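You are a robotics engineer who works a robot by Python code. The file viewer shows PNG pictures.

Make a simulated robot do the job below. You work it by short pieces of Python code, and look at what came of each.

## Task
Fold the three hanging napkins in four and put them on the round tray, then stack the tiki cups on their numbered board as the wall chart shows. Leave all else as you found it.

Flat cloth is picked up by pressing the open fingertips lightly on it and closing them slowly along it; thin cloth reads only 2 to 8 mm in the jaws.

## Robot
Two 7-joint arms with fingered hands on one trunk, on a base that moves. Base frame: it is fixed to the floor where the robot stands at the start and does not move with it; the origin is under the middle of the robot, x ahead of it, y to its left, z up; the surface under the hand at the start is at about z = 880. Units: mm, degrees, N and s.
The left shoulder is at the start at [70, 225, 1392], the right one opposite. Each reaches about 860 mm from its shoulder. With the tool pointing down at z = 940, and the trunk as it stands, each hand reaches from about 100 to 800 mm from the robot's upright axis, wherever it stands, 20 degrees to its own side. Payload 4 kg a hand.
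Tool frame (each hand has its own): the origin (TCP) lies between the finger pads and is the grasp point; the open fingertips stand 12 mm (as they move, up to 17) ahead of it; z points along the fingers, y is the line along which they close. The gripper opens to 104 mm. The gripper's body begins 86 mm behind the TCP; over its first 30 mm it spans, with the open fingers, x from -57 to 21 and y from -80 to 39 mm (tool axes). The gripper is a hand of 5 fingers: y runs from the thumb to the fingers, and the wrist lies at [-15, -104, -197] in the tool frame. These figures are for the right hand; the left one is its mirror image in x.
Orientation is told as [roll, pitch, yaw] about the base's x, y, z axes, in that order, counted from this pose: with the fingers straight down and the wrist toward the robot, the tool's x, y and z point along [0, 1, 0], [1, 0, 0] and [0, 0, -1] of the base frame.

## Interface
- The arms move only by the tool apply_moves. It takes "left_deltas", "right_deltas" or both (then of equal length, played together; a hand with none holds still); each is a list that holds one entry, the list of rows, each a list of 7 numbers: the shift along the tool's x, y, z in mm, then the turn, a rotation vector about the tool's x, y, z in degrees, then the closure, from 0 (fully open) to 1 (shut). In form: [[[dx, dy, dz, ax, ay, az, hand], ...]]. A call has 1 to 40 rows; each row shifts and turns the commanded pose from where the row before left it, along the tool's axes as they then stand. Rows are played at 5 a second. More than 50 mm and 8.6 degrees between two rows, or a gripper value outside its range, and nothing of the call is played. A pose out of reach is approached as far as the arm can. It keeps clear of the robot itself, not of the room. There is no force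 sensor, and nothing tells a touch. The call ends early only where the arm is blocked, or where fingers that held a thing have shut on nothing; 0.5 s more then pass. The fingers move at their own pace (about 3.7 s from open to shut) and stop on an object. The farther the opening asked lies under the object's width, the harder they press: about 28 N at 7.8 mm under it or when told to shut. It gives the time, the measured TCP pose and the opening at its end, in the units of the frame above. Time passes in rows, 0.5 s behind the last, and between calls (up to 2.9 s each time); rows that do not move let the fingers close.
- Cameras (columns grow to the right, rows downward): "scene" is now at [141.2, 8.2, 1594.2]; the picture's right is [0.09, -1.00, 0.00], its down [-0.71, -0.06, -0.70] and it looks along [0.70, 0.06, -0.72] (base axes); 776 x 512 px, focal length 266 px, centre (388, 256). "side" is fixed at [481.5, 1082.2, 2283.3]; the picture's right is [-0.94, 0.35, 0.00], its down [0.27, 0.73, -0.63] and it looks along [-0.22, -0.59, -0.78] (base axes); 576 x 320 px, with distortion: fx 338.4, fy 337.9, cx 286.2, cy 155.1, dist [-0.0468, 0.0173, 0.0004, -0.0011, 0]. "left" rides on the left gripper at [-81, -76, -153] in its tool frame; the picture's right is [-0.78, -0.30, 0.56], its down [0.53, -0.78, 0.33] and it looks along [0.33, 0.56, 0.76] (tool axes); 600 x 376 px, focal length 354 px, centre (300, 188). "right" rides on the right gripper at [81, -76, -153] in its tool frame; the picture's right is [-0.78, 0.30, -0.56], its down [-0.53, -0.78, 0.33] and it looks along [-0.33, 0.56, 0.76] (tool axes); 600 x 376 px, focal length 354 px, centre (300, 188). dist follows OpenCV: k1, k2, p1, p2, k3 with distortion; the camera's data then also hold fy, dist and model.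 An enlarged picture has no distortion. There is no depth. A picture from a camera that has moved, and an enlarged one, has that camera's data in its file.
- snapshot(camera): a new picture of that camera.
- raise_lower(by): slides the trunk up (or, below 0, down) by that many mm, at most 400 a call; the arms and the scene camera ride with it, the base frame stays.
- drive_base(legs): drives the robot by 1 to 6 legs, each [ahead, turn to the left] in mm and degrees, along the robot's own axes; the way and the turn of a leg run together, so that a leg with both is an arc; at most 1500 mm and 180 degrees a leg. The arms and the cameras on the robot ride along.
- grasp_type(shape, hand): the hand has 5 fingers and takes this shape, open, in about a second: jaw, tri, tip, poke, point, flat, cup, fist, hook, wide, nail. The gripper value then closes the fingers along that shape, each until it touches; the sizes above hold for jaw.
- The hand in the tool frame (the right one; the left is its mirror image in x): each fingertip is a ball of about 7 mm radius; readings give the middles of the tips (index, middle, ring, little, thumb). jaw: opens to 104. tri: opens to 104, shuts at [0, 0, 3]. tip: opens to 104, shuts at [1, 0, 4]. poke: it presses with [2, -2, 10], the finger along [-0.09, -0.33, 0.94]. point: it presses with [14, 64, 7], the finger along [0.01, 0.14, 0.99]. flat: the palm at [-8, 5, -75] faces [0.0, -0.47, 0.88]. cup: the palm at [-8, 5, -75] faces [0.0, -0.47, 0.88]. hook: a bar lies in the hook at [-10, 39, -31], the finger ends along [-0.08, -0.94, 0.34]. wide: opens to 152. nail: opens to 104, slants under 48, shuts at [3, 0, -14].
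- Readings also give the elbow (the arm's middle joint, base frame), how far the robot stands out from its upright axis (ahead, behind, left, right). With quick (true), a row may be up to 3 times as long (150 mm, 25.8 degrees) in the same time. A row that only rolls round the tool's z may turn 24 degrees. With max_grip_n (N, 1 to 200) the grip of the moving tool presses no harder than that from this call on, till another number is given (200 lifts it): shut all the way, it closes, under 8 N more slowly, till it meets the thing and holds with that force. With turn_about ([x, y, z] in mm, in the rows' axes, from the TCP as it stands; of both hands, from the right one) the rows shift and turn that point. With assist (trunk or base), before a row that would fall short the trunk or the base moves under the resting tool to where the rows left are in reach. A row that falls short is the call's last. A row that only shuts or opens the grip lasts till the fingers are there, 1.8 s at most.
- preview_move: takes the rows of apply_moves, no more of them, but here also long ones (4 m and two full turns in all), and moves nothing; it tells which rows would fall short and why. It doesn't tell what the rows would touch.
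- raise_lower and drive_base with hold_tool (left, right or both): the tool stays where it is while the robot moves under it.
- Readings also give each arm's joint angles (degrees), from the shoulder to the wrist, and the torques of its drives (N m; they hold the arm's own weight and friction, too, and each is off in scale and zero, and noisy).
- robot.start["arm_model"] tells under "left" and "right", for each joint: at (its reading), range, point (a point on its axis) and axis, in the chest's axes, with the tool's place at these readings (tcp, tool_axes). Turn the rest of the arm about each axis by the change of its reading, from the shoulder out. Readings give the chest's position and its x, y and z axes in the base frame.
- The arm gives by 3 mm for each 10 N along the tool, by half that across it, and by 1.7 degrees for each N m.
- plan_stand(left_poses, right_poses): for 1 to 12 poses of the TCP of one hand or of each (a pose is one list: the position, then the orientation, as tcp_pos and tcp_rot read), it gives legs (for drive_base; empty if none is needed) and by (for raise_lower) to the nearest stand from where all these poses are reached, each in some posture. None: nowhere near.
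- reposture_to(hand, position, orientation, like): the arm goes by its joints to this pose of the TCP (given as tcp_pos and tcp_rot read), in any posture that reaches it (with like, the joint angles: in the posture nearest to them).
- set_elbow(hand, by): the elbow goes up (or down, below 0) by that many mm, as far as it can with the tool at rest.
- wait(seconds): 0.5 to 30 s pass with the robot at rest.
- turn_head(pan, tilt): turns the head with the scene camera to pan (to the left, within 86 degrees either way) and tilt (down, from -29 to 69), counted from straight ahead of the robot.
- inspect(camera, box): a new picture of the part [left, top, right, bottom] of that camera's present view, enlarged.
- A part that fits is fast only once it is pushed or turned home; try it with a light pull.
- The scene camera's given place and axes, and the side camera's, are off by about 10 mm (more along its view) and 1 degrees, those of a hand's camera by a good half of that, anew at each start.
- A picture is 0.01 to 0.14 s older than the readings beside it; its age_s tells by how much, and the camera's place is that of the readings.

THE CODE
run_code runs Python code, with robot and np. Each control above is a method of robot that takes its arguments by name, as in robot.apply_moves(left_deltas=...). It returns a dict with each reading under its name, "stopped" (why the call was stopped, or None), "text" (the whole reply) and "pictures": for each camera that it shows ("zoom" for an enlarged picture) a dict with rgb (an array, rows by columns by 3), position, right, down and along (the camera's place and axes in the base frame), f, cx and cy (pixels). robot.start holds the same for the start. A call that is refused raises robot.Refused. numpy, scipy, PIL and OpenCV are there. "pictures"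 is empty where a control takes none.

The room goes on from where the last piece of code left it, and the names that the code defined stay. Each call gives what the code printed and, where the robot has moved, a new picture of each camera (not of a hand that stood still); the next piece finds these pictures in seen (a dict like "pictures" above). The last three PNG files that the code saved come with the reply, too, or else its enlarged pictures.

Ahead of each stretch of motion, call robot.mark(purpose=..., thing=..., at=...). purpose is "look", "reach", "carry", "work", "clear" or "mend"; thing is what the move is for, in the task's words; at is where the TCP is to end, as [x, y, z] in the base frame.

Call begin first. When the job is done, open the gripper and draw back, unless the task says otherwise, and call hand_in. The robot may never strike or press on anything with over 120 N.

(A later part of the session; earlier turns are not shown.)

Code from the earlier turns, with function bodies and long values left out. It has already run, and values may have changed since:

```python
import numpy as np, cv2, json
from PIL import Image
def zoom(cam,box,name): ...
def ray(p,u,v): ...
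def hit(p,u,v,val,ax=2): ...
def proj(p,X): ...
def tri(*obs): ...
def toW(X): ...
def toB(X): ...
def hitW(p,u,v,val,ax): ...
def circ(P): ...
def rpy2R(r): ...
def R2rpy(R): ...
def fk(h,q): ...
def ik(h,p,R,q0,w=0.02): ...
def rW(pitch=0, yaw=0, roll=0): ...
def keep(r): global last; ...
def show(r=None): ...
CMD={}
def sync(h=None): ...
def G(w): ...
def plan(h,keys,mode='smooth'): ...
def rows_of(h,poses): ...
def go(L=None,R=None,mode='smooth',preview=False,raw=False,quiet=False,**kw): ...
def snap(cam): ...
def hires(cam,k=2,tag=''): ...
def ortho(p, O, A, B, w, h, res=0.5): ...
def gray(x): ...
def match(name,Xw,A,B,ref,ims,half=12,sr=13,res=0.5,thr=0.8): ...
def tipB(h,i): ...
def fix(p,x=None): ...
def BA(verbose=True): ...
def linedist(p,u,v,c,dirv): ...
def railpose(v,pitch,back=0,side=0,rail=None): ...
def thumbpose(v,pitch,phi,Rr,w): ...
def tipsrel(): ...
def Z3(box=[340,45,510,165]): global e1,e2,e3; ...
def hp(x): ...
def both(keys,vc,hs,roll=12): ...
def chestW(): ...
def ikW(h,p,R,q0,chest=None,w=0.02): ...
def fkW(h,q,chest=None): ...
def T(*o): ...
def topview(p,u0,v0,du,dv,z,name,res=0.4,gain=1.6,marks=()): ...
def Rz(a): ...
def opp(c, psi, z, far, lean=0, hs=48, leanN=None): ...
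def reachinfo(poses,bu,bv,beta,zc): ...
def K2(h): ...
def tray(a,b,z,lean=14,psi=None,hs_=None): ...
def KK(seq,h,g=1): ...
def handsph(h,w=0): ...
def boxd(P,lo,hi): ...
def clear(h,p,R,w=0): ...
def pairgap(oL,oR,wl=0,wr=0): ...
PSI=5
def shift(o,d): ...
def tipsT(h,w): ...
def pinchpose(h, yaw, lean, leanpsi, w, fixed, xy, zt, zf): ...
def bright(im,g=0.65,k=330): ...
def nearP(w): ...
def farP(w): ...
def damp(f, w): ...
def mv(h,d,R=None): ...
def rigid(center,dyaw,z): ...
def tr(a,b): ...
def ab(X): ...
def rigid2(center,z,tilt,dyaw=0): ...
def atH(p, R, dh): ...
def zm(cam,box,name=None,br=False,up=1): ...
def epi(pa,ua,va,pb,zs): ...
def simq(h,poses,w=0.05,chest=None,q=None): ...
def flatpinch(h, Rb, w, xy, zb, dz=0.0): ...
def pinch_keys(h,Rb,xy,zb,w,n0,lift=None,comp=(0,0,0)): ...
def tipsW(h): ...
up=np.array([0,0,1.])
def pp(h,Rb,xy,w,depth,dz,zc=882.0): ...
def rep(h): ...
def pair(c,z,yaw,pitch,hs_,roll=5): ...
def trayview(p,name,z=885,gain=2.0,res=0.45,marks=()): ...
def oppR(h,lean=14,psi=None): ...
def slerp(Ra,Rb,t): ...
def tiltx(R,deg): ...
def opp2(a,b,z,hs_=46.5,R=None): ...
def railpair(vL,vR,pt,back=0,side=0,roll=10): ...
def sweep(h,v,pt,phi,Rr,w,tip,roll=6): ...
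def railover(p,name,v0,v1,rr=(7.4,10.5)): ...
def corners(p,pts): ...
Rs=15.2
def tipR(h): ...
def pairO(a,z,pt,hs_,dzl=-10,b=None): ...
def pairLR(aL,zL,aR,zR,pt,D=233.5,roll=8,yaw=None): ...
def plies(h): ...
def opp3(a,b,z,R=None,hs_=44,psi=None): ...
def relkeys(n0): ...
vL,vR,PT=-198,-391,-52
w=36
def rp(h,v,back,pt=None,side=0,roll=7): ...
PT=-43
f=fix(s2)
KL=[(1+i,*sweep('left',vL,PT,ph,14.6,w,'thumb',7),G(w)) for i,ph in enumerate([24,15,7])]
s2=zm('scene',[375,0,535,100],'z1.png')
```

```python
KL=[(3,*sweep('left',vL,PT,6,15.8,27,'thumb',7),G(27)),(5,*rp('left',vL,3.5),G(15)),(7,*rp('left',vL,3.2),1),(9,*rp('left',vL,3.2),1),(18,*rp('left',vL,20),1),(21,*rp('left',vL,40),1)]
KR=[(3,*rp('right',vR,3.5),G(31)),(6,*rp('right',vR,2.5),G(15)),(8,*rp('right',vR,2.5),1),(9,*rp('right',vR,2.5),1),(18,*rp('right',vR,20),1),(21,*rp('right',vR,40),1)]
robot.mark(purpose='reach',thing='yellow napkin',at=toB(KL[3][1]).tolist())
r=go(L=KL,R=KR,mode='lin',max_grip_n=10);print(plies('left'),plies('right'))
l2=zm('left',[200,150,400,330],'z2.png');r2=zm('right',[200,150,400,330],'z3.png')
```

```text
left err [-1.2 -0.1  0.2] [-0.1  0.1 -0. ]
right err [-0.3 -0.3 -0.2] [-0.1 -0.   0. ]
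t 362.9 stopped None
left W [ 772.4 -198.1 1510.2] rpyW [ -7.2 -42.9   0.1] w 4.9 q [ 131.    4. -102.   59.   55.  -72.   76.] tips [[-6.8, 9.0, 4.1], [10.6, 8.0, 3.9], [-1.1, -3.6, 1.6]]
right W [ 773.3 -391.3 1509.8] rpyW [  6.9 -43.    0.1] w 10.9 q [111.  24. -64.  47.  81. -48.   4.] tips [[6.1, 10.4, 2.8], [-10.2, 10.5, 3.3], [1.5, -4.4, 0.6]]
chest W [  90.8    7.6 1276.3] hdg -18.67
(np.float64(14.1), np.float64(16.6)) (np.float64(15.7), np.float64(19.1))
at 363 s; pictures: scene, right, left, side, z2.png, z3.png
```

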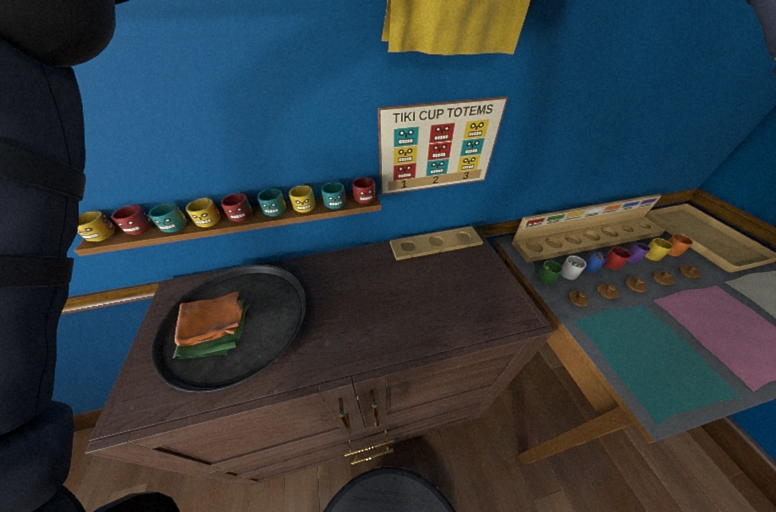

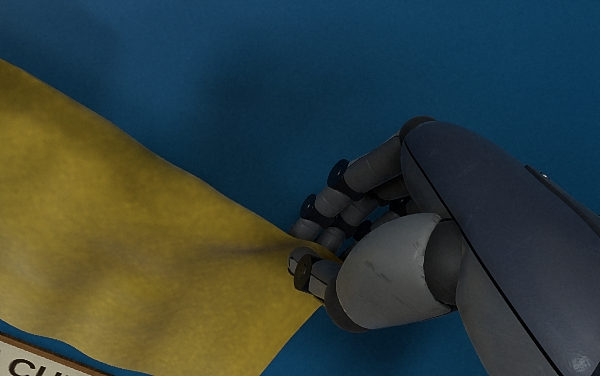

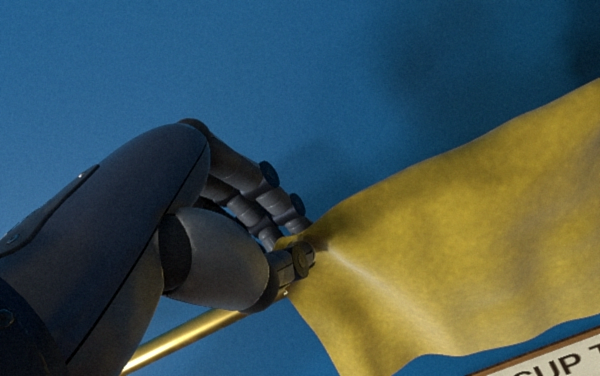

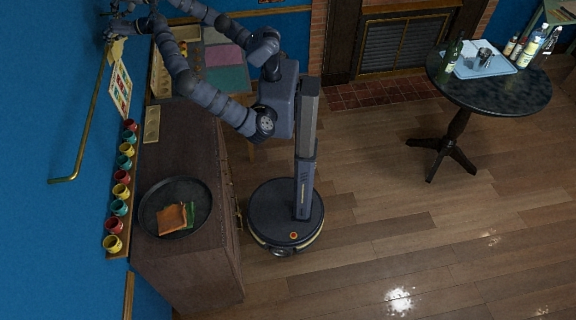

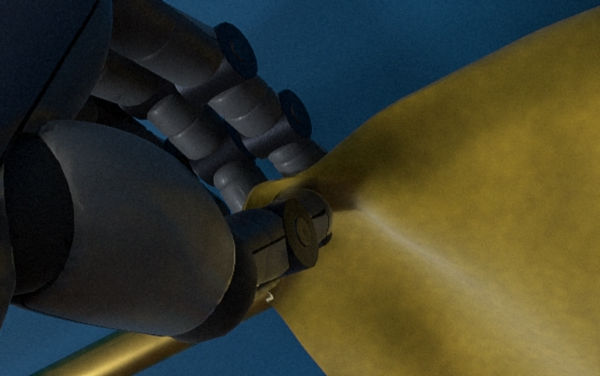

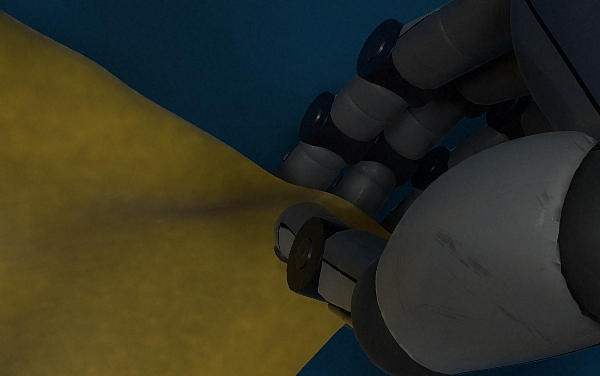

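```python
QO={'left':np.array([75,38,-100,95,10,-35,80.]),'right':np.array([30,30,-55,110,-10,-80,75.])}
Q2={'left':np.array([90,15,-125,70,-15,35,70.]),'right':np.array([60,25,-70,70,75,-45,-35.])}
for beta in (10,15,20):
    ch=(np.array([90.7,7.8,1276]),Rz(beta));out=[]
    for o in (pair(tr(75,-76),1030,5,-24,97),pair(tr(-62,-76),925,5,-24,97)):
        out+=[(lambda q,e:(h[0],int(q[1]),int(q[3]),int(q[5]),round(e)))(*ikW(h,*o[h],QO[h],ch,w=0.005)) for h in o]
    for b,z in ((-76,893),(-150,1020),(-5,925)):
        o=tray(-5,b,z);out+=[(lambda q,e:(h[0],int(q[1]),int(q[3]),int(q[5]),round(e)))(*ikW(h,*o[h],Q2[h],ch,w=0.005)) for h in o]
    print(beta,out)
pS=zm('scene',[140,250,320,400]);trayview(pS,'t1.png',gain=1.8,z=886);
```

```text
10 [('l', 45, 98, -44, 0), ('r', 15, 94, -75, 0), ('l', 55, 117, -54, 0), ('r', 19, 110, -80, 0), ('l', 25, 88, 15, 0), ('r', 5, 53, -48, 0), ('l', 15, 96, 17, 0), ('r', 20, 73, -60, 0), ('l', 35, 90, 23, 0), ('r', -6, 41, -49, 0)]
15 [('l', 37, 93, -43, 0), ('r', 21, 99, -78, 0), ('l', 48, 113, -52, 0), ('r', 24, 114, -82, 0), ('l', 18, 83, 18, 0), ('r', 14, 61, -47, 0), ('l', 9, 90, 20, 0), ('r', 28, 80, -60, 0), ('l', 28, 85, 26, 0), ('r', 2, 51, -49, 0)]
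20 [('l', 29, 88, -40, 0), ('r', 27, 104, -80, 0), ('l', 42, 109, -50, 0), ('r', 29, 117, -85, 0), ('l', 11, 78, 22, 0), ('r', 22, 68, -46, 0), ('l', 3, 85, 23, 0), ('r', 36, 86, -59, 0), ('l', 21, 80, 29, 0), ('r', 11, 60, -48, 0)]
at 363 s; pictures: t1.png
```

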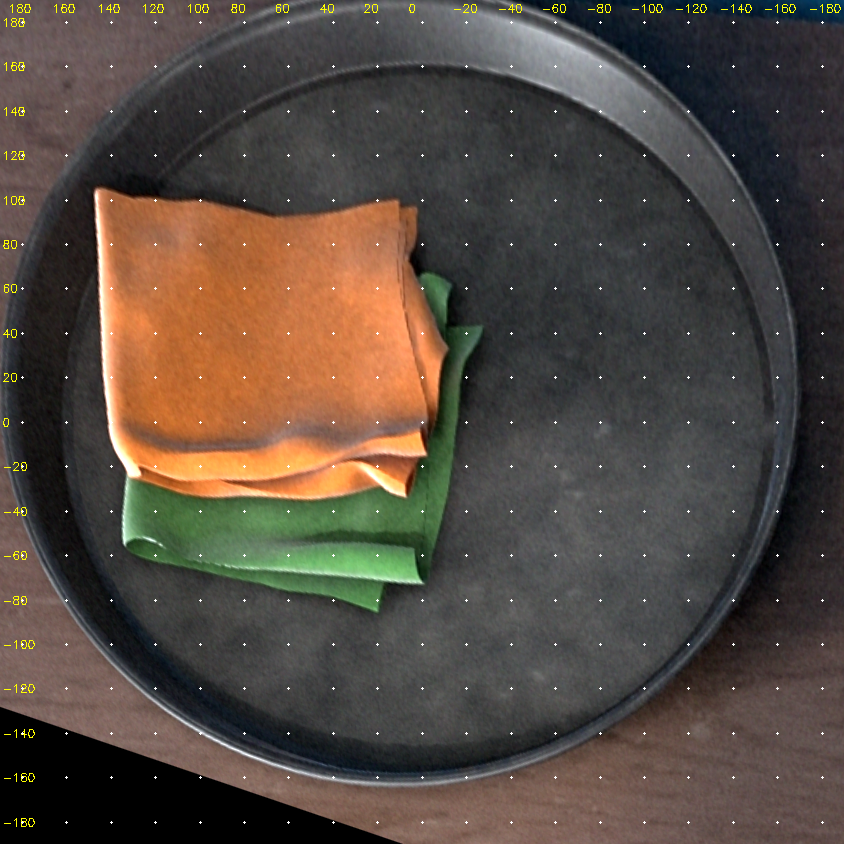

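```python
hsY=96.5;bO=-70
oA=pair((640,190),1110,5,-25,hsY,7);oP={h:atH(*oA[h],-33.7) for h in oA}
cP=(oP['left'][0]+oP['right'][0])/2;print(cP)
seq=[(5,pair((702,-294.5),1545,0,-45,hsY,7)),(9,pair((648,-285),1505,-3,-45,hsY,7)),(17,pair((645,-215),1290,-17,-36,hsY,7)),(24,oP)]
KL,KR=KK(seq,'left'),KK(seq,'right')
PL,PR=plan('left',KL),plan('right',KR)
print(min(clear('left',*b[:2])[0] for b in PL),[round(np.linalg.norm(a[0]-b[0]),1) for a,b in zip(PL,PR)][::3])
print(simq('left',PL)[::4]);print(simq('right',PR)[::4])
pv=go(L=KL,R=KR,preview=True)
if 'every row' in pv['text']:
    robot.mark(purpose='carry',thing='yellow napkin',at=toB(oA['left'][0]).tolist())
    r=go(L=KL,R=KR,max_grip_n=14)
    if not r['stopped']:
        r=keep(robot.drive_base(legs=[[0,33.9]]));keep(robot.wait(seconds=0.5));sync();show()
        pS=zm('scene',[300,190,500,330],'z1.png',br=True);pD=zm('side',[125,130,215,215],'z3.png',br=True,up=1.5)
```

```text
[ 648.8 -145.4 1110. ]
57 [np.float64(193.0), np.float64(193.0), np.float64(193.0), np.float64(193.1), np.float64(193.0), np.float64(193.0), np.float64(192.8), np.float64(192.7)]
[[ 132.    4. -101.   60.   55.  -73.   77.    0.]
 [ 138.    5.  -99.   68.   57.  -80.   79.    0.]
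 [ 139.   11.  -98.   86.   56.  -85.   89.    0.]
 [ 133.   21. -101.  104.   51.  -81.   97.    0.]
 [ 124.   34. -107.  118.   41.  -71.  101.    0.]
 [ 113.   45. -115.  121.   29.  -56.   99.    0.]]
[[111.  26. -64.  50.  81. -48.   6.   0.]
 [113.  35. -64.  65.  79. -52.  15.   0.]
 [110.  47. -65.  88.  70. -54.  32.   0.]
 [104.  52. -68. 107.  53. -60.  54.   0.]
 [ 95.  48. -75. 120.  36. -73.  74.   0.]
 [ 86.  37. -83. 124.  24. -89.  90.   0.]]
rows 24 {'left': (np.float64(33.6), np.float64(2.8)), 'right': (np.float64(34.5), np.float64(2.8))}
every row is in reach
left fingertips at the last pose, as now bent (base frame): [[678.0, -187.0, 1111.0], [689.0, -173.0, 1110.0], [700.0, -162.0, 1112.0], [704.0, -144.0, 1120.0], [672.0, -174.0, 1108.0]]
right fingertips at the last pose, as now bent (base frame): [[567.0, -329.0, 1112.0], [558.0, -342.0, 1111.0], [547.0, -355.0, 1113.0], [532.0, -365.0, 1120.0], [553.0, -324.0, 1109.0]]
left err [-0.6  0.4  0.7] [-0.1  0.2 -0.1]
right err [0.2 0.5 0. ] [-0.2  0.1  0.1]
t 369.0 stopped None
left W [ 694.6  -60.4 1110.7] rpyW [ -7.2 -24.9 -28.7] w 3.6 q [ 109.   48. -120.  119.   24.  -46.   98.] tips [[-6.0, 9.0, 4.3], [11.4, 7.0, 2.8], [-1.1, -3.6, 1.6]]
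right W [ 602.7 -229.6 1110. ] rpyW [  6.8 -25.  -28.5] w 7.8 q [ 82.  31. -88. 121.  20. -94.  97.] tips [[6.1, 10.4, 2.8], [-10.6, 8.8, 2.3], [-0.1, -4.4, 1.2]]
chest W [  90.9    7.9 1276.8] hdg -18.67
t 372.0 stopped None
left W [ 632.8  283.1 1110.6] rpyW [ -7.2 -24.9   4.7] w 3.6 q [ 109.   48. -120.  119.   24.  -46.   98.] tips [[-6.0, 9.0, 4.3], [11.4, 7.0, 2.8], [-1.1, -3.6, 1.6]]
right W [ 649.3   91.  1109.9] rpyW [  6.8 -25.    4.9] w 7.8 q [ 82.  31. -88. 121.  20. -94.  97.] tips [[6.1, 10.4, 2.8], [-10.6, 8.8, 2.3], [0.4, -4.1, 0.7]]
chest W [  90.7    7.9 1276.8] hdg 14.73
at 372 s; pictures: scene, right, left, side, z1.png, z3.png
```

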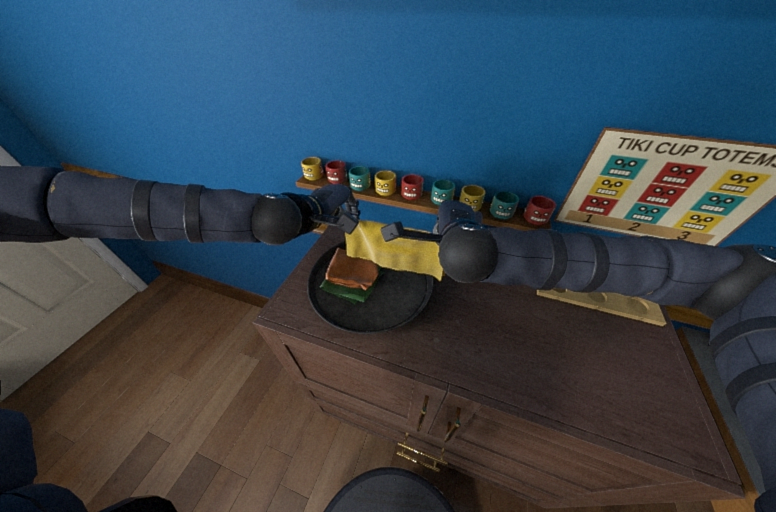

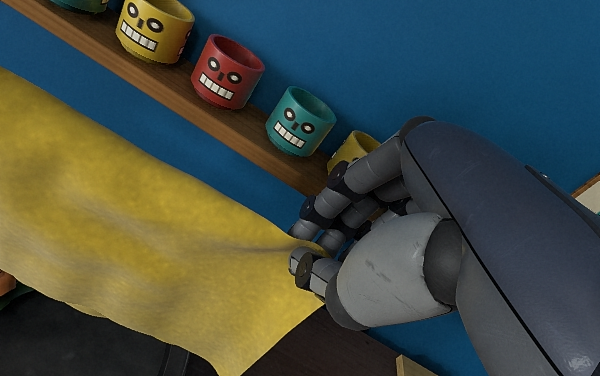

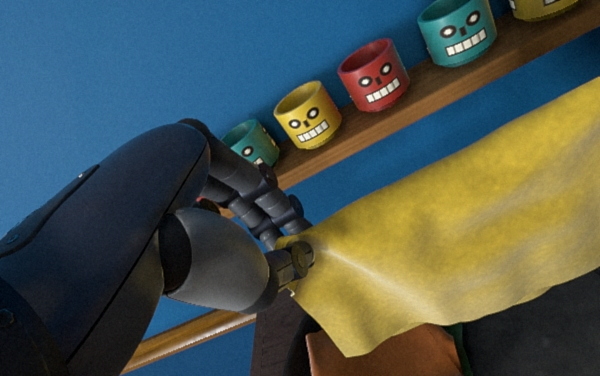

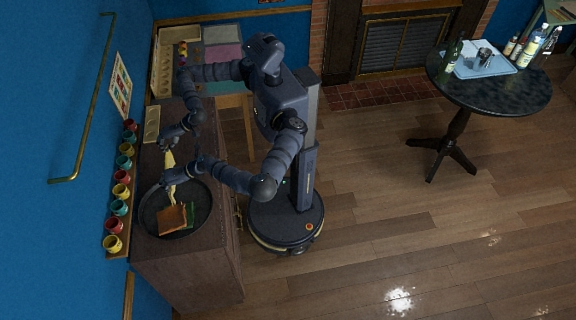

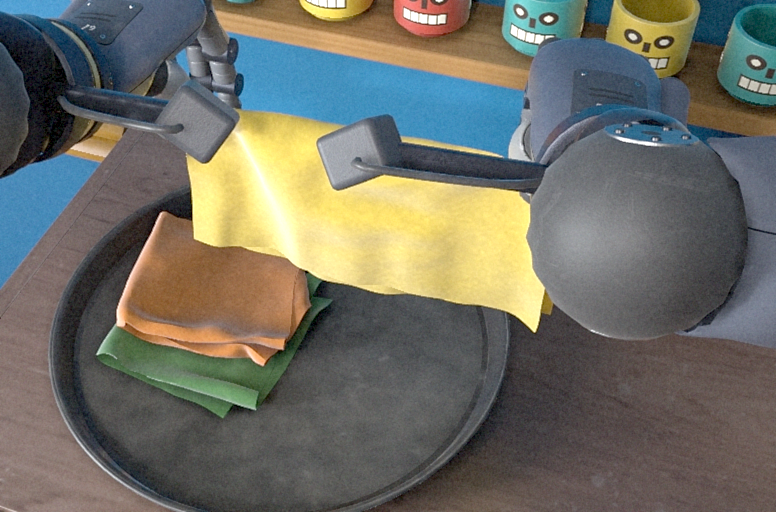

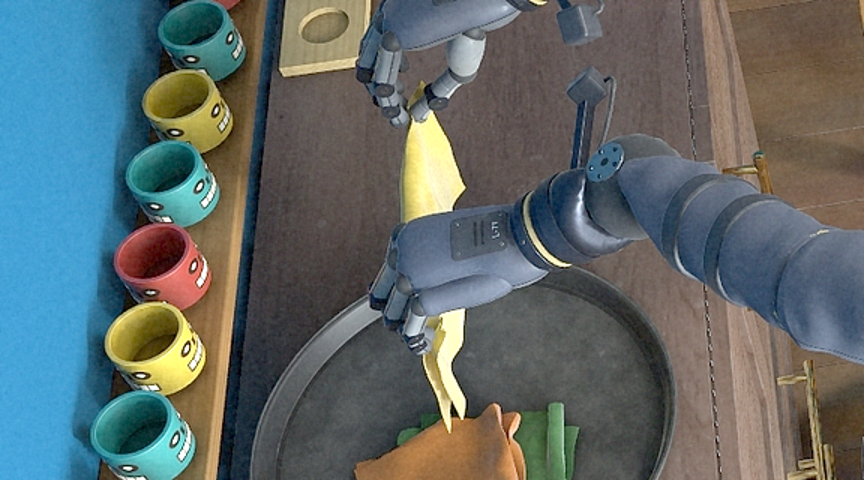

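```python
l2=zm('left',[260,250,460,376])
print(ab(T((pS,195,238),(zm('left',[0,0,600,376]),346,357))[0]))
seq=[(7,pairLR(45,1080,45,1074,-25,193,7)),(11,pairLR(82,1052,82,1042,-25,193,7)),(13,pairLR(70,1032,70,1020,-25,193,7)),(15,pairLR(42,1004,42,992,-25,193,7)),(18,pairLR(4,970,4,958,-25,193,7)),(21,pairLR(-35,945,-35,934,-25,193,7)),(24,pairLR(-60,933,-60,925,-25,193,7))]
KL,KR=KK(seq,'left'),KK(seq,'right')
PL,PR=plan('left',KL),plan('right',KR)
cl=[clear('right',*b[:2]) for b in PR];print(np.min(cl,0),cl[-3:])
pv=go(L=KL,R=KR,preview=True)
if 'every row' in pv['text'] and np.min(cl)>=3:
    robot.mark(purpose='carry',thing='yellow napkin',at=toB(KL[-1][1]).tolist())
    r=go(L=KL,R=KR)
    SB=[285,220,485,350]
    pS=zm('scene',SB);trayview(pS,'t1.png',gain=1.5,marks=[CMD['left']['p'],CMD['right']['p']])
    pD=zm('side',[130,155,225,235],'z3.png',br=True,up=1.5)
```

```text
[-13.   56.5 991. ]
[15 83  7] [(160, 210, 11), (169, 220, 8), (175, 225, 7)]
rows 24 {'left': (np.float64(20.9), np.float64(0.1)), 'right': (np.float64(20.7), np.float64(0.1))}
every row is in reach
left fingertips at the last pose, as now bent (base frame): [[640.0, 171.0, 934.0], [640.0, 188.0, 932.0], [635.0, 205.0, 931.0], [637.0, 221.0, 942.0], [628.0, 177.0, 930.0]]
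right fingertips at the last pose, as now bent (base frame): [[626.0, -9.0, 927.0], [624.0, -26.0, 926.0], [624.0, -42.0, 927.0], [617.0, -59.0, 934.0], [612.0, -14.0, 923.0]]
left err [0.1 0.1 0.1] [ 0.  -0.1 -0. ]
right err [-0.1  0.7 -0.3] [-0.2 -0.  -0.2]
t 377.5 stopped None
left W [593.1 280.2 933.1] rpyW [ -7.  -25.1   5. ] w 3.4 q [  78.   48. -116.  114.  -11.  -51.  112.] tips [[-6.0, 9.0, 4.3], [11.4, 7.0, 2.8], [-1.1, -3.6, 1.6]]
right W [609.6  88.7 924.7] rpyW [  6.8 -25.    4.9] w 7.8 q [  61.   28. -101.  113.   -6.  -89.  109.] tips [[6.1, 10.4, 2.8], [-10.6, 8.8, 2.3], [0.4, -4.1, 0.7]]
chest W [  90.7    8.  1277. ] hdg 14.739999999999998
at 378 s; pictures: scene, right, left, side, t1.png, z3.png
```

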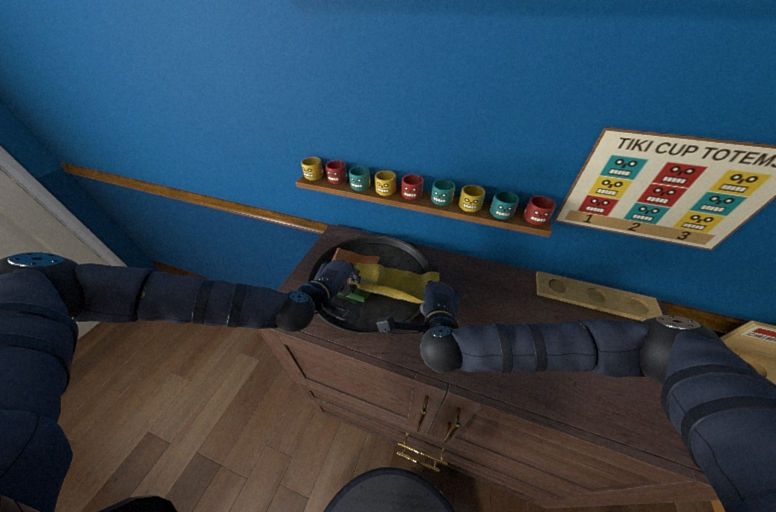

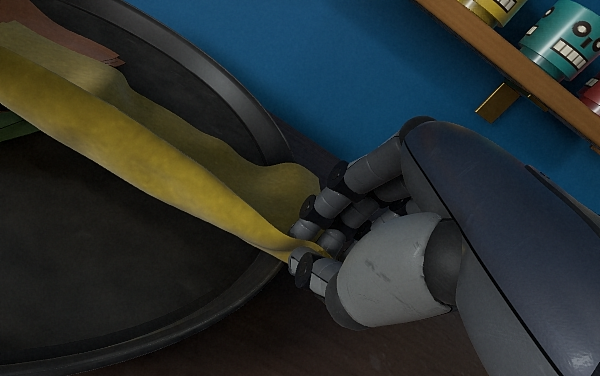

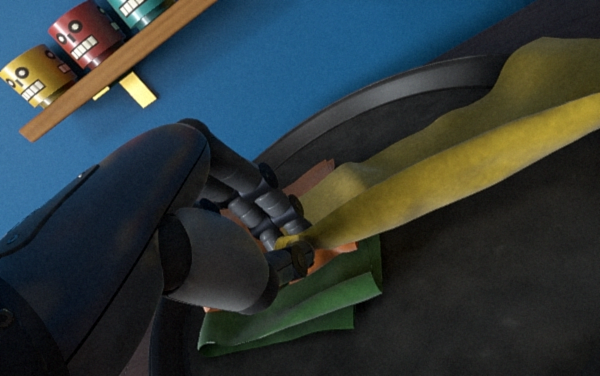

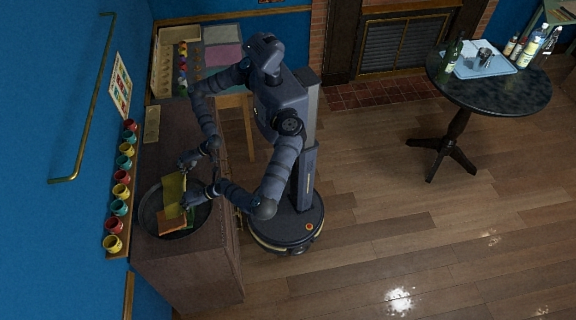

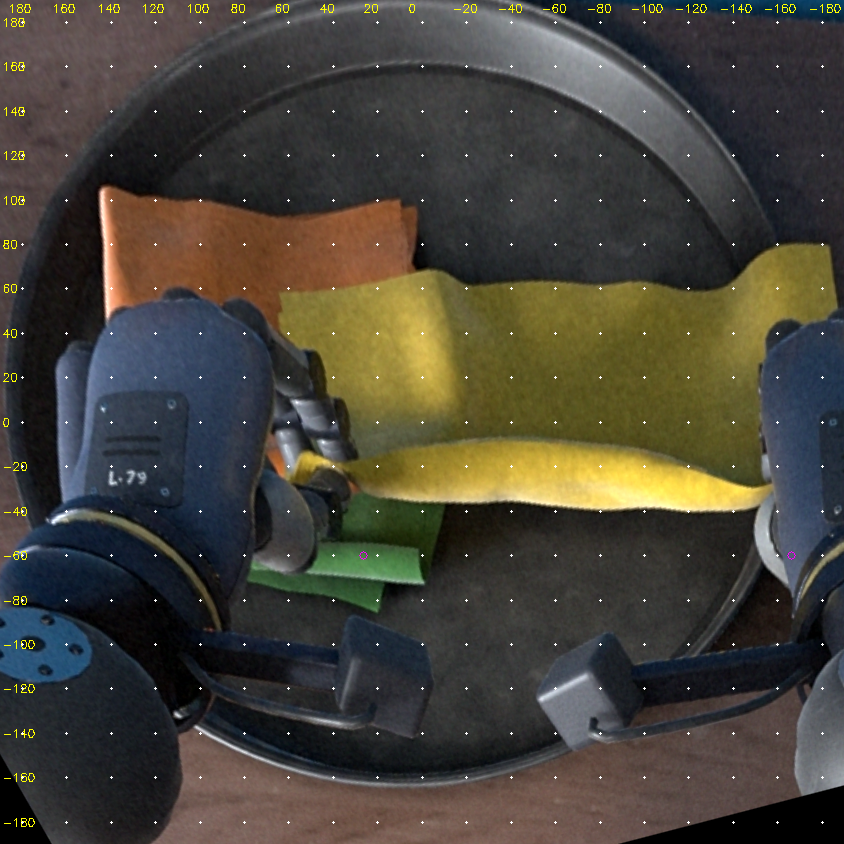

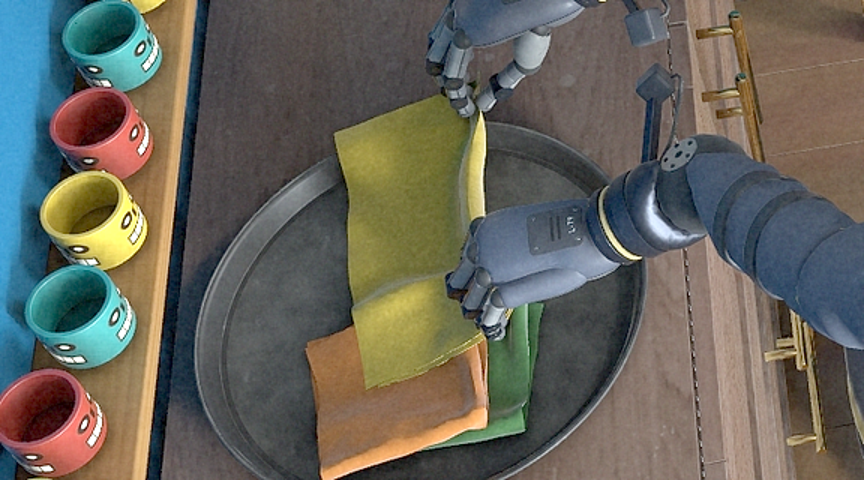

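```python
bL,bR=ab(CMD['left']['p'])[1],ab(CMD['right']['p'])[1]
KL=[(n,tr(a,bL+db)+[0,0,z],Rz(5)@rW(pt,0,-7),G(w_)) for n,a,db,z,pt,w_ in [(3,-68,0,931,-19,16),(5,-80,0,930,-13,28),(7,-92,0,936,-8,34),(10,-84,5,968,-6,46)]]
KR=[(n,tr(a,bR+db)+[0,0,z],Rz(5)@rW(pt,0,7),G(w_)) for n,a,db,z,pt,w_ in [(3,-68,0,926,-19,16),(5,-80,0,927,-13,28),(7,-92,0,934,-8,34),(10,-84,0,968,-6,46)]]
PL,PR=plan('left',KL),plan('right',KR)
cl=[(clear('left',*a[:2],104*(1-a[2]))[2],clear('right',*b[:2],104*(1-b[2]))[2]) for a,b in zip(PL,PR)];print(cl)
if min(min(c) for c in cl)>=3:
    robot.mark(purpose='clear',thing='yellow napkin',at=toB(KL[-1][1]).tolist())
    r=go(L=KL,R=KR)
    pS=zm('scene',SB);trayview(pS,'t1.png',gain=1.5)
    pR=hires('right',2);pL=hires('left',2)
    def trayview2(p,name,gain):
        S=190;res=0.45;O=tr(130,130)+[0,0,885];A=Rz(PSI)@[0,-1,0];B=Rz(PSI)@[-1,0,0]
        o=np.clip(ortho(fix(p),O,A,B,360,260,res).astype(float)*gain,0,255).astype(np.uint8).copy()
        for a in range(-120,121,20):
            y=int((130-a)/res);cv2.putText(o,str(a),(2,y+4),0,0.38,(255,255,255),1)
            for b in range(-220,121,20): cv2.circle(o,(int((130-b)/res),y),1,(255,255,255),-1)
        for b in range(-220,121,20): cv2.putText(o,str(b),(int((130-b)/res)-14,12),0,0.38,(255,255,255),1)
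        Image.fromarray(o).save(name)
    trayview2(pR,'t2.png',2.0);trayview2(pL,'t3.png',1.6)
```

```text
[(49, 7), (48, 8), (47, 10), (46, 13), (43, 15), (38, 17), (38, 21), (46, 31), (59, 45), (66, 54)]
left err [-0.2  0.7 -0.6] [ 0.  -0.2  0.1]
right err [-0.1  0.8 -0.5] [-0.1 -0.3 -0. ]
t 380.5 stopped None
left W [568.4 283.7 967.4] rpyW [-7.  -6.2  5.1] w 44.7 q [  98.   47. -125.  117.   30.  -45.   95.] tips [[-5.9, 30.1, 3.8], [10.2, 30.3, 4.2], [0.3, -30.7, 3.3]]
right W [585.7  86.7 967.5] rpyW [ 6.9 -6.3  5. ] w 45.5 q [ 67.  31. -90. 119.  23. -90. 100.] tips [[4.9, 29.9, 3.9], [-11.5, 29.7, 4.1], [-0.1, -31.4, 2.8]]
chest W [  90.7    8.  1274.7] hdg 14.739999999999998
at 381 s; pictures: scene, right, left, side, t1.png, t2.png, t3.png
```

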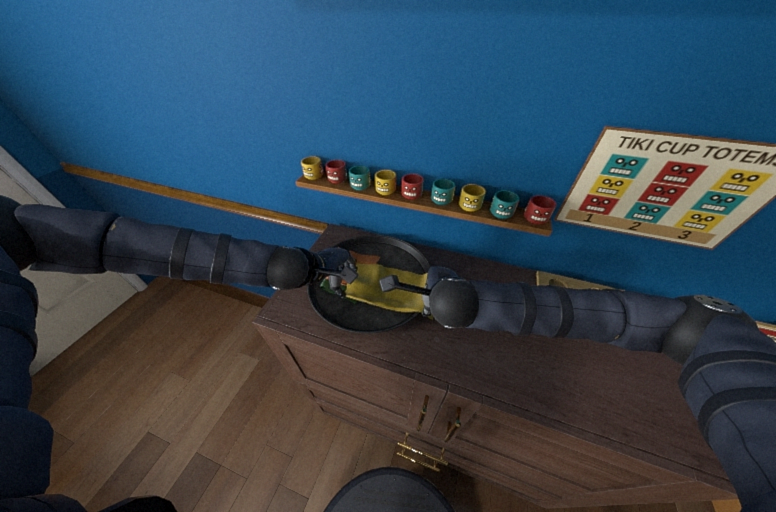

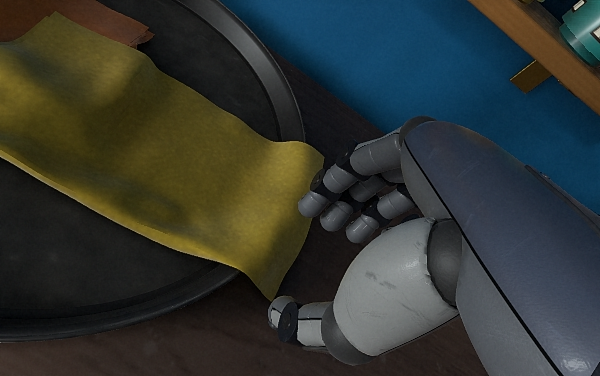

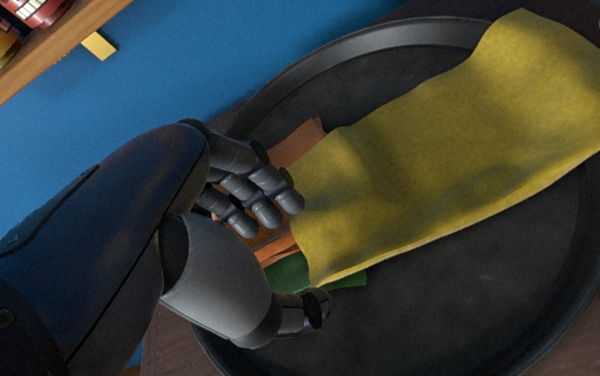

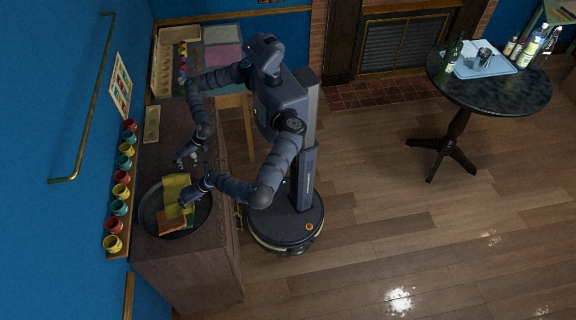

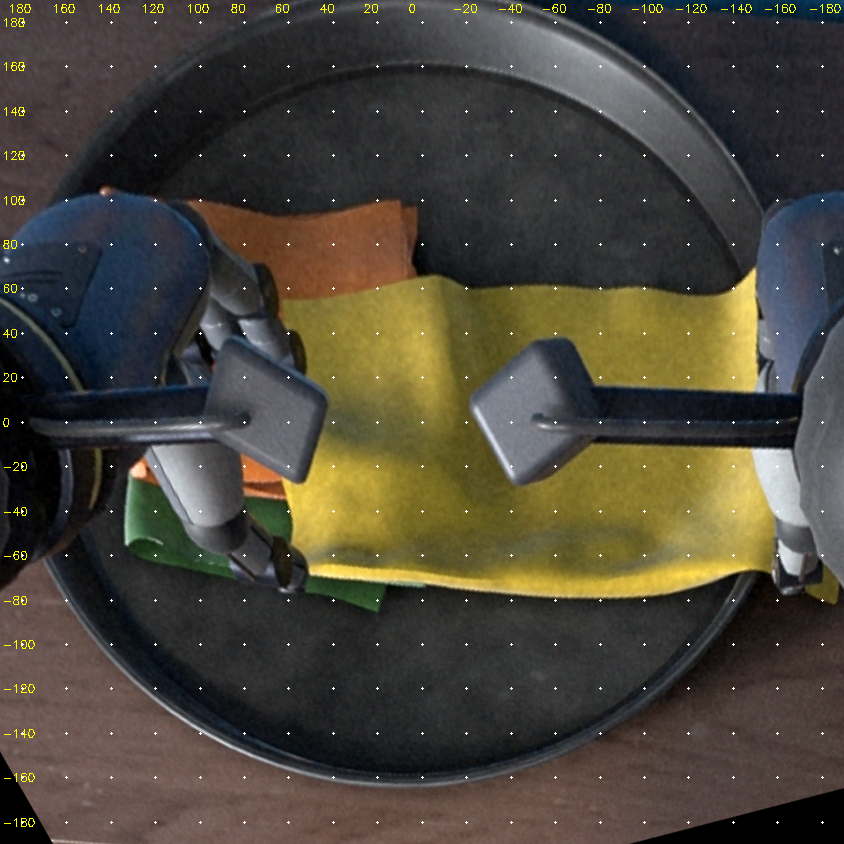

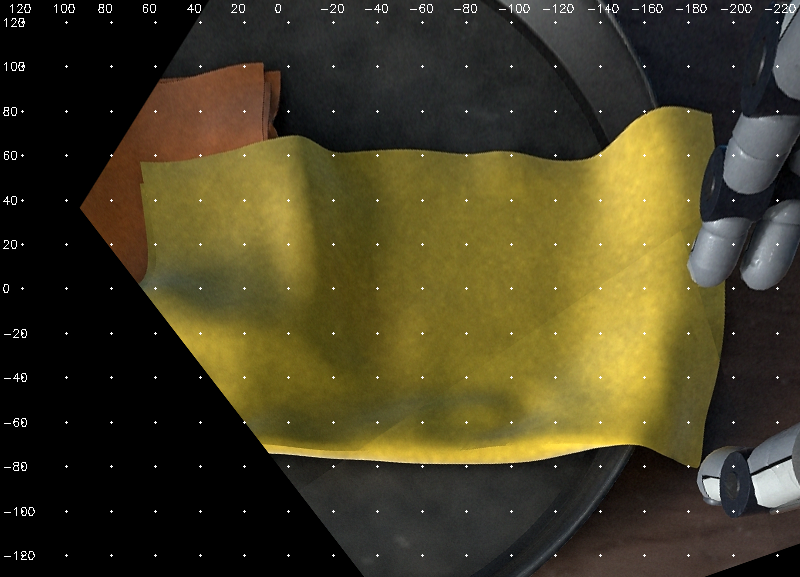

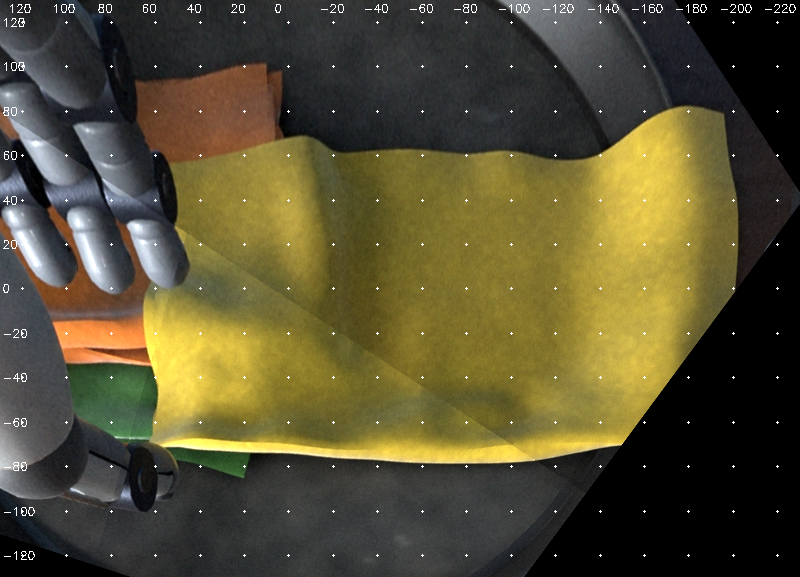

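```python
A2={'left':-57,'right':33};B2={'left':-67,'right':-68};w=62;zc2=886.0
psi2=PSI
o0={h:pp(h,oppR(h,14,psi2),tr(A2[h],B2[h]),w,4.5,0.2,zc2) for h in A2}
K={}
for h in A2:
    s=1 if h=='left' else -1
    mid=tr(-75 if h=='left' else -9,-67+s*74)+[0,0,972]
    K[h]=[(7,mid,slerp(CMD[h]['R'],o0[h][1],0.52),G(w)),(14,o0[h][0]+38*up+Rz(PSI)@[-3*s,s*5,0],o0[h][1],G(w)),(17,o0[h][0]+8*up,o0[h][1],G(w)),(19,o0[h][0],o0[h][1],G(w))]
PL,PR=plan('left',K['left']),plan('right',K['right'])
pg_=[pairgap(a[:2],b[:2],w,w) for a,b in zip(PL,PR)];print(pg_,min(clear('right',*b[:2],w)[2] for b in PR));print(simq('left',PL)[::3,[2,3,4,5,7]].T,simq('right',PR)[::3,[2,3,4,5,7]].T)
pv=go(L=K['left'],R=K['right'],preview=True)
if 'every row' in pv['text'] and min(pg_[2:])>=2:
    robot.mark(purpose='reach',thing='yellow napkin',at=toB(o0['left'][0]).tolist())
    r=go(L=K['left'],R=K['right'],max_grip_n=15,quiet=True)
    rep('left');rep('right');show()
    pS=zm('scene',SB);trayview(pS,'t1.png',gain=1.5,marks=[CMD['left']['p'],CMD['right']['p']])
    pD=zm('side',[130,155,225,235],'z3.png',br=True,up=1.5)
```

```text
[-2, 10, 26, 47, 69, 81, 71, 56, 30, 16, 14, 11, 12, 13, 10, 7, 6, 6, 6] 31
[[-126. -133. -144. -115. -107. -106. -106.]
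 [ 116.  113.  107.   99.   90.   86.   84.]
 [  30.   31.   30.  106.  114.  114.  114.]
 [ -42.  -25.   -5.  -24.  -35.  -34.  -33.]
 [   0.    0.    0.    0.    0.    0.    0.]] [[ -90.  -93.  -98. -105.  -98.  -97.  -97.]
 [ 118.  112.  102.   88.   71.   66.   64.]
 [  24.   28.   41.   69.   94.   95.   95.]
 [ -85.  -66.  -46.  -30.  -35.  -34.  -33.]
 [   0.    0.    0.    0.    0.    0.    0.]]
rows 19 {'left': (np.float64(14.8), np.float64(8.3)), 'right': (np.float64(16.2), np.float64(8.3))}
every row is in reach
left fingertips at the last pose, as now bent (base frame): [[618.0, 55.0, 888.0], [635.0, 54.0, 892.0], [649.0, 53.0, 900.0], [661.0, 49.0, 915.0], [629.0, 115.0, 889.0]]
right fingertips at the last pose, as now bent (base frame): [[713.0, 107.0, 888.0], [729.0, 106.0, 892.0], [744.0, 104.0, 900.0], [756.0, 105.0, 916.0], [714.0, 46.0, 888.0]]
left w 60.8 ez 4.0 erot(tool) [ 0.3  0.3 -0.2] tips [[-6.7, 37.6, 4.2], [10.8, 38.0, 3.2], [27.3, 38.1, -0.3], [0.7, -39.0, 2.2]] zW [885.  890.3 897.8 886.5]
right w 61.1 ez 4.1 erot(tool) [ 0.2 -0.1 -0.1] tips [[6.3, 38.8, 3.8], [-10.7, 38.1, 3.1], [-29.1, 38.1, -0.3], [-2.2, -38.8, 3.6]] zW [885.6 890.4 898.2 885.6]
t 385.2 stopped None
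left W [602.2 186.9 896.6] rpyW [ 14.3  -1.7 -85.2] w 60.8 q [ 100.   18. -144.   85.    8.   19.   58.] tips [[-6.7, 37.6, 4.2], [10.8, 38.0, 3.2], [0.7, -39.0, 2.2]]
right W [692.1 195.3 896.7] rpyW [-14.1  -1.7  95.5] w 61.1 q [  76.   15. -102.   64.  100.  -31.  -44.] tips [[6.3, 38.8, 3.8], [-10.7, 38.1, 3.1], [-2.2, -38.8, 3.6]]
chest W [  88.6    7.1 1276.7] hdg 14.739999999999998
at 385 s; pictures: scene, right, left, side, t1.png, z3.png
```

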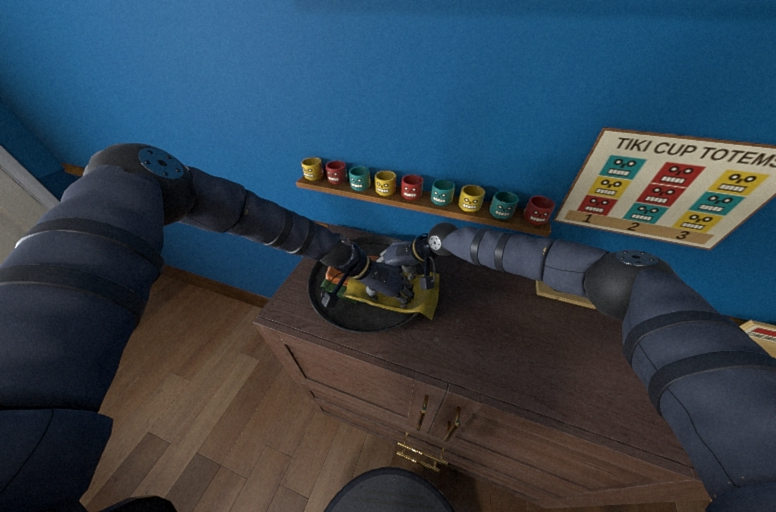

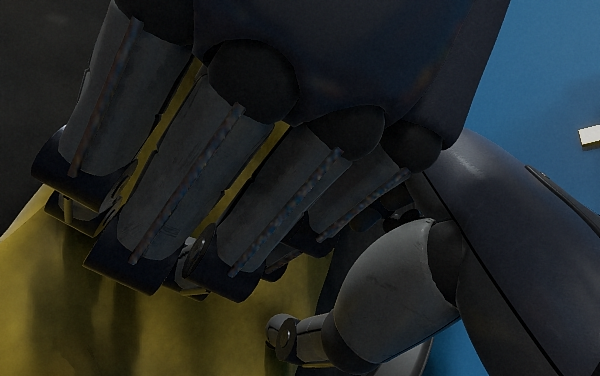

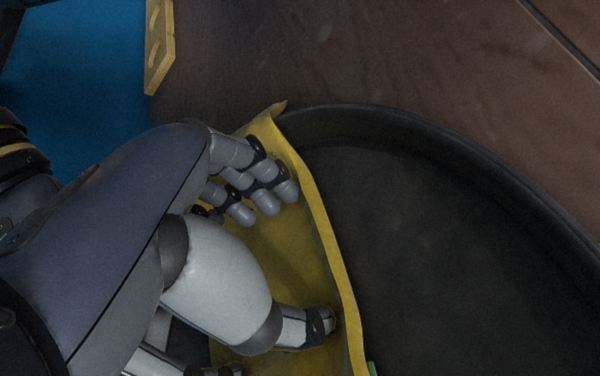

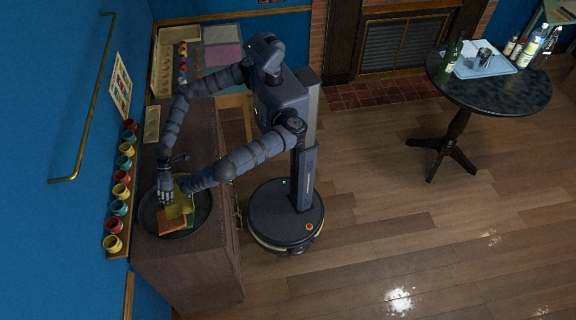

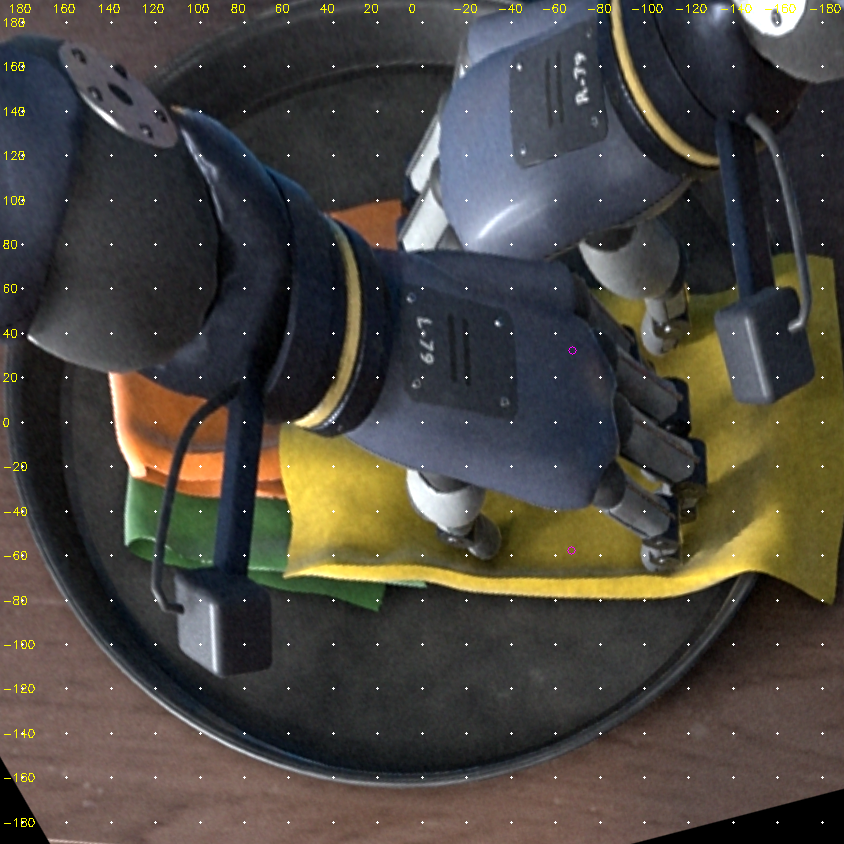

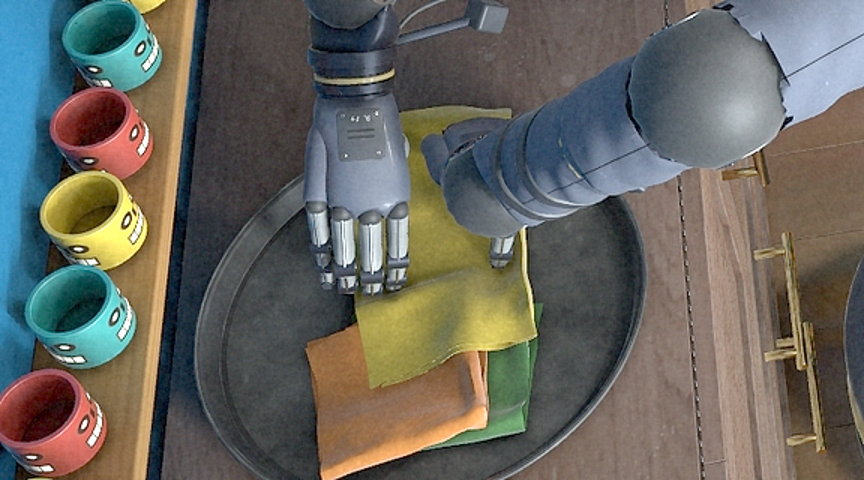

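```python
zc2=885.7
oa={h:pp(h,oppR(h,14,psi2),tr(A2[h],B2[h]),46,4.6,0.3,zc2) for h in A2}
o1={h:pp(h,oppR(h,14,psi2),tr(A2[h],B2[h]),28,5,1.8,zc2) for h in A2}
robot.mark(purpose='work',thing='yellow napkin',at=toB(o1['left'][0]).tolist())
r=go(L=[(4,*oa['left'],G(46)),(9,*o1['left'],G(28))],R=[(4,*oa['right'],G(46)),(9,*o1['right'],G(28))],mode='lin',quiet=True)
rep('left');rep('right')
pS=zm('scene',SB);trayview(pS,'t1.png',gain=1.5,marks=[CMD['left']['p'],CMD['right']['p']])
zm('left',[160,140,430,350],'z2.png',br=True);pD=zm('side',[130,155,225,235],'z3.png',br=True,up=1.5)
```

```text
left w 22.1 ez 3.0 erot(tool) [ 0.   0.1 -0.1] tips [[-5.0, 13.7, 2.8], [10.9, 17.5, 2.8], [26.8, 16.1, 0.8], [-0.5, -6.6, 0.0]] zW [885.3 889.6 895.2 887.1]
right w 22.6 ez 2.7 erot(tool) [ 0.  -0.2  0.1] tips [[4.8, 13.2, 1.5], [-11.1, 16.2, 3.4], [-26.7, 16.2, 0.3], [1.1, -4.6, -0.3]] zW [886.3 888.6 895.5 887.2]
at 388 s; pictures: scene, right, left, side, t1.png, z2.png, z3.png
```

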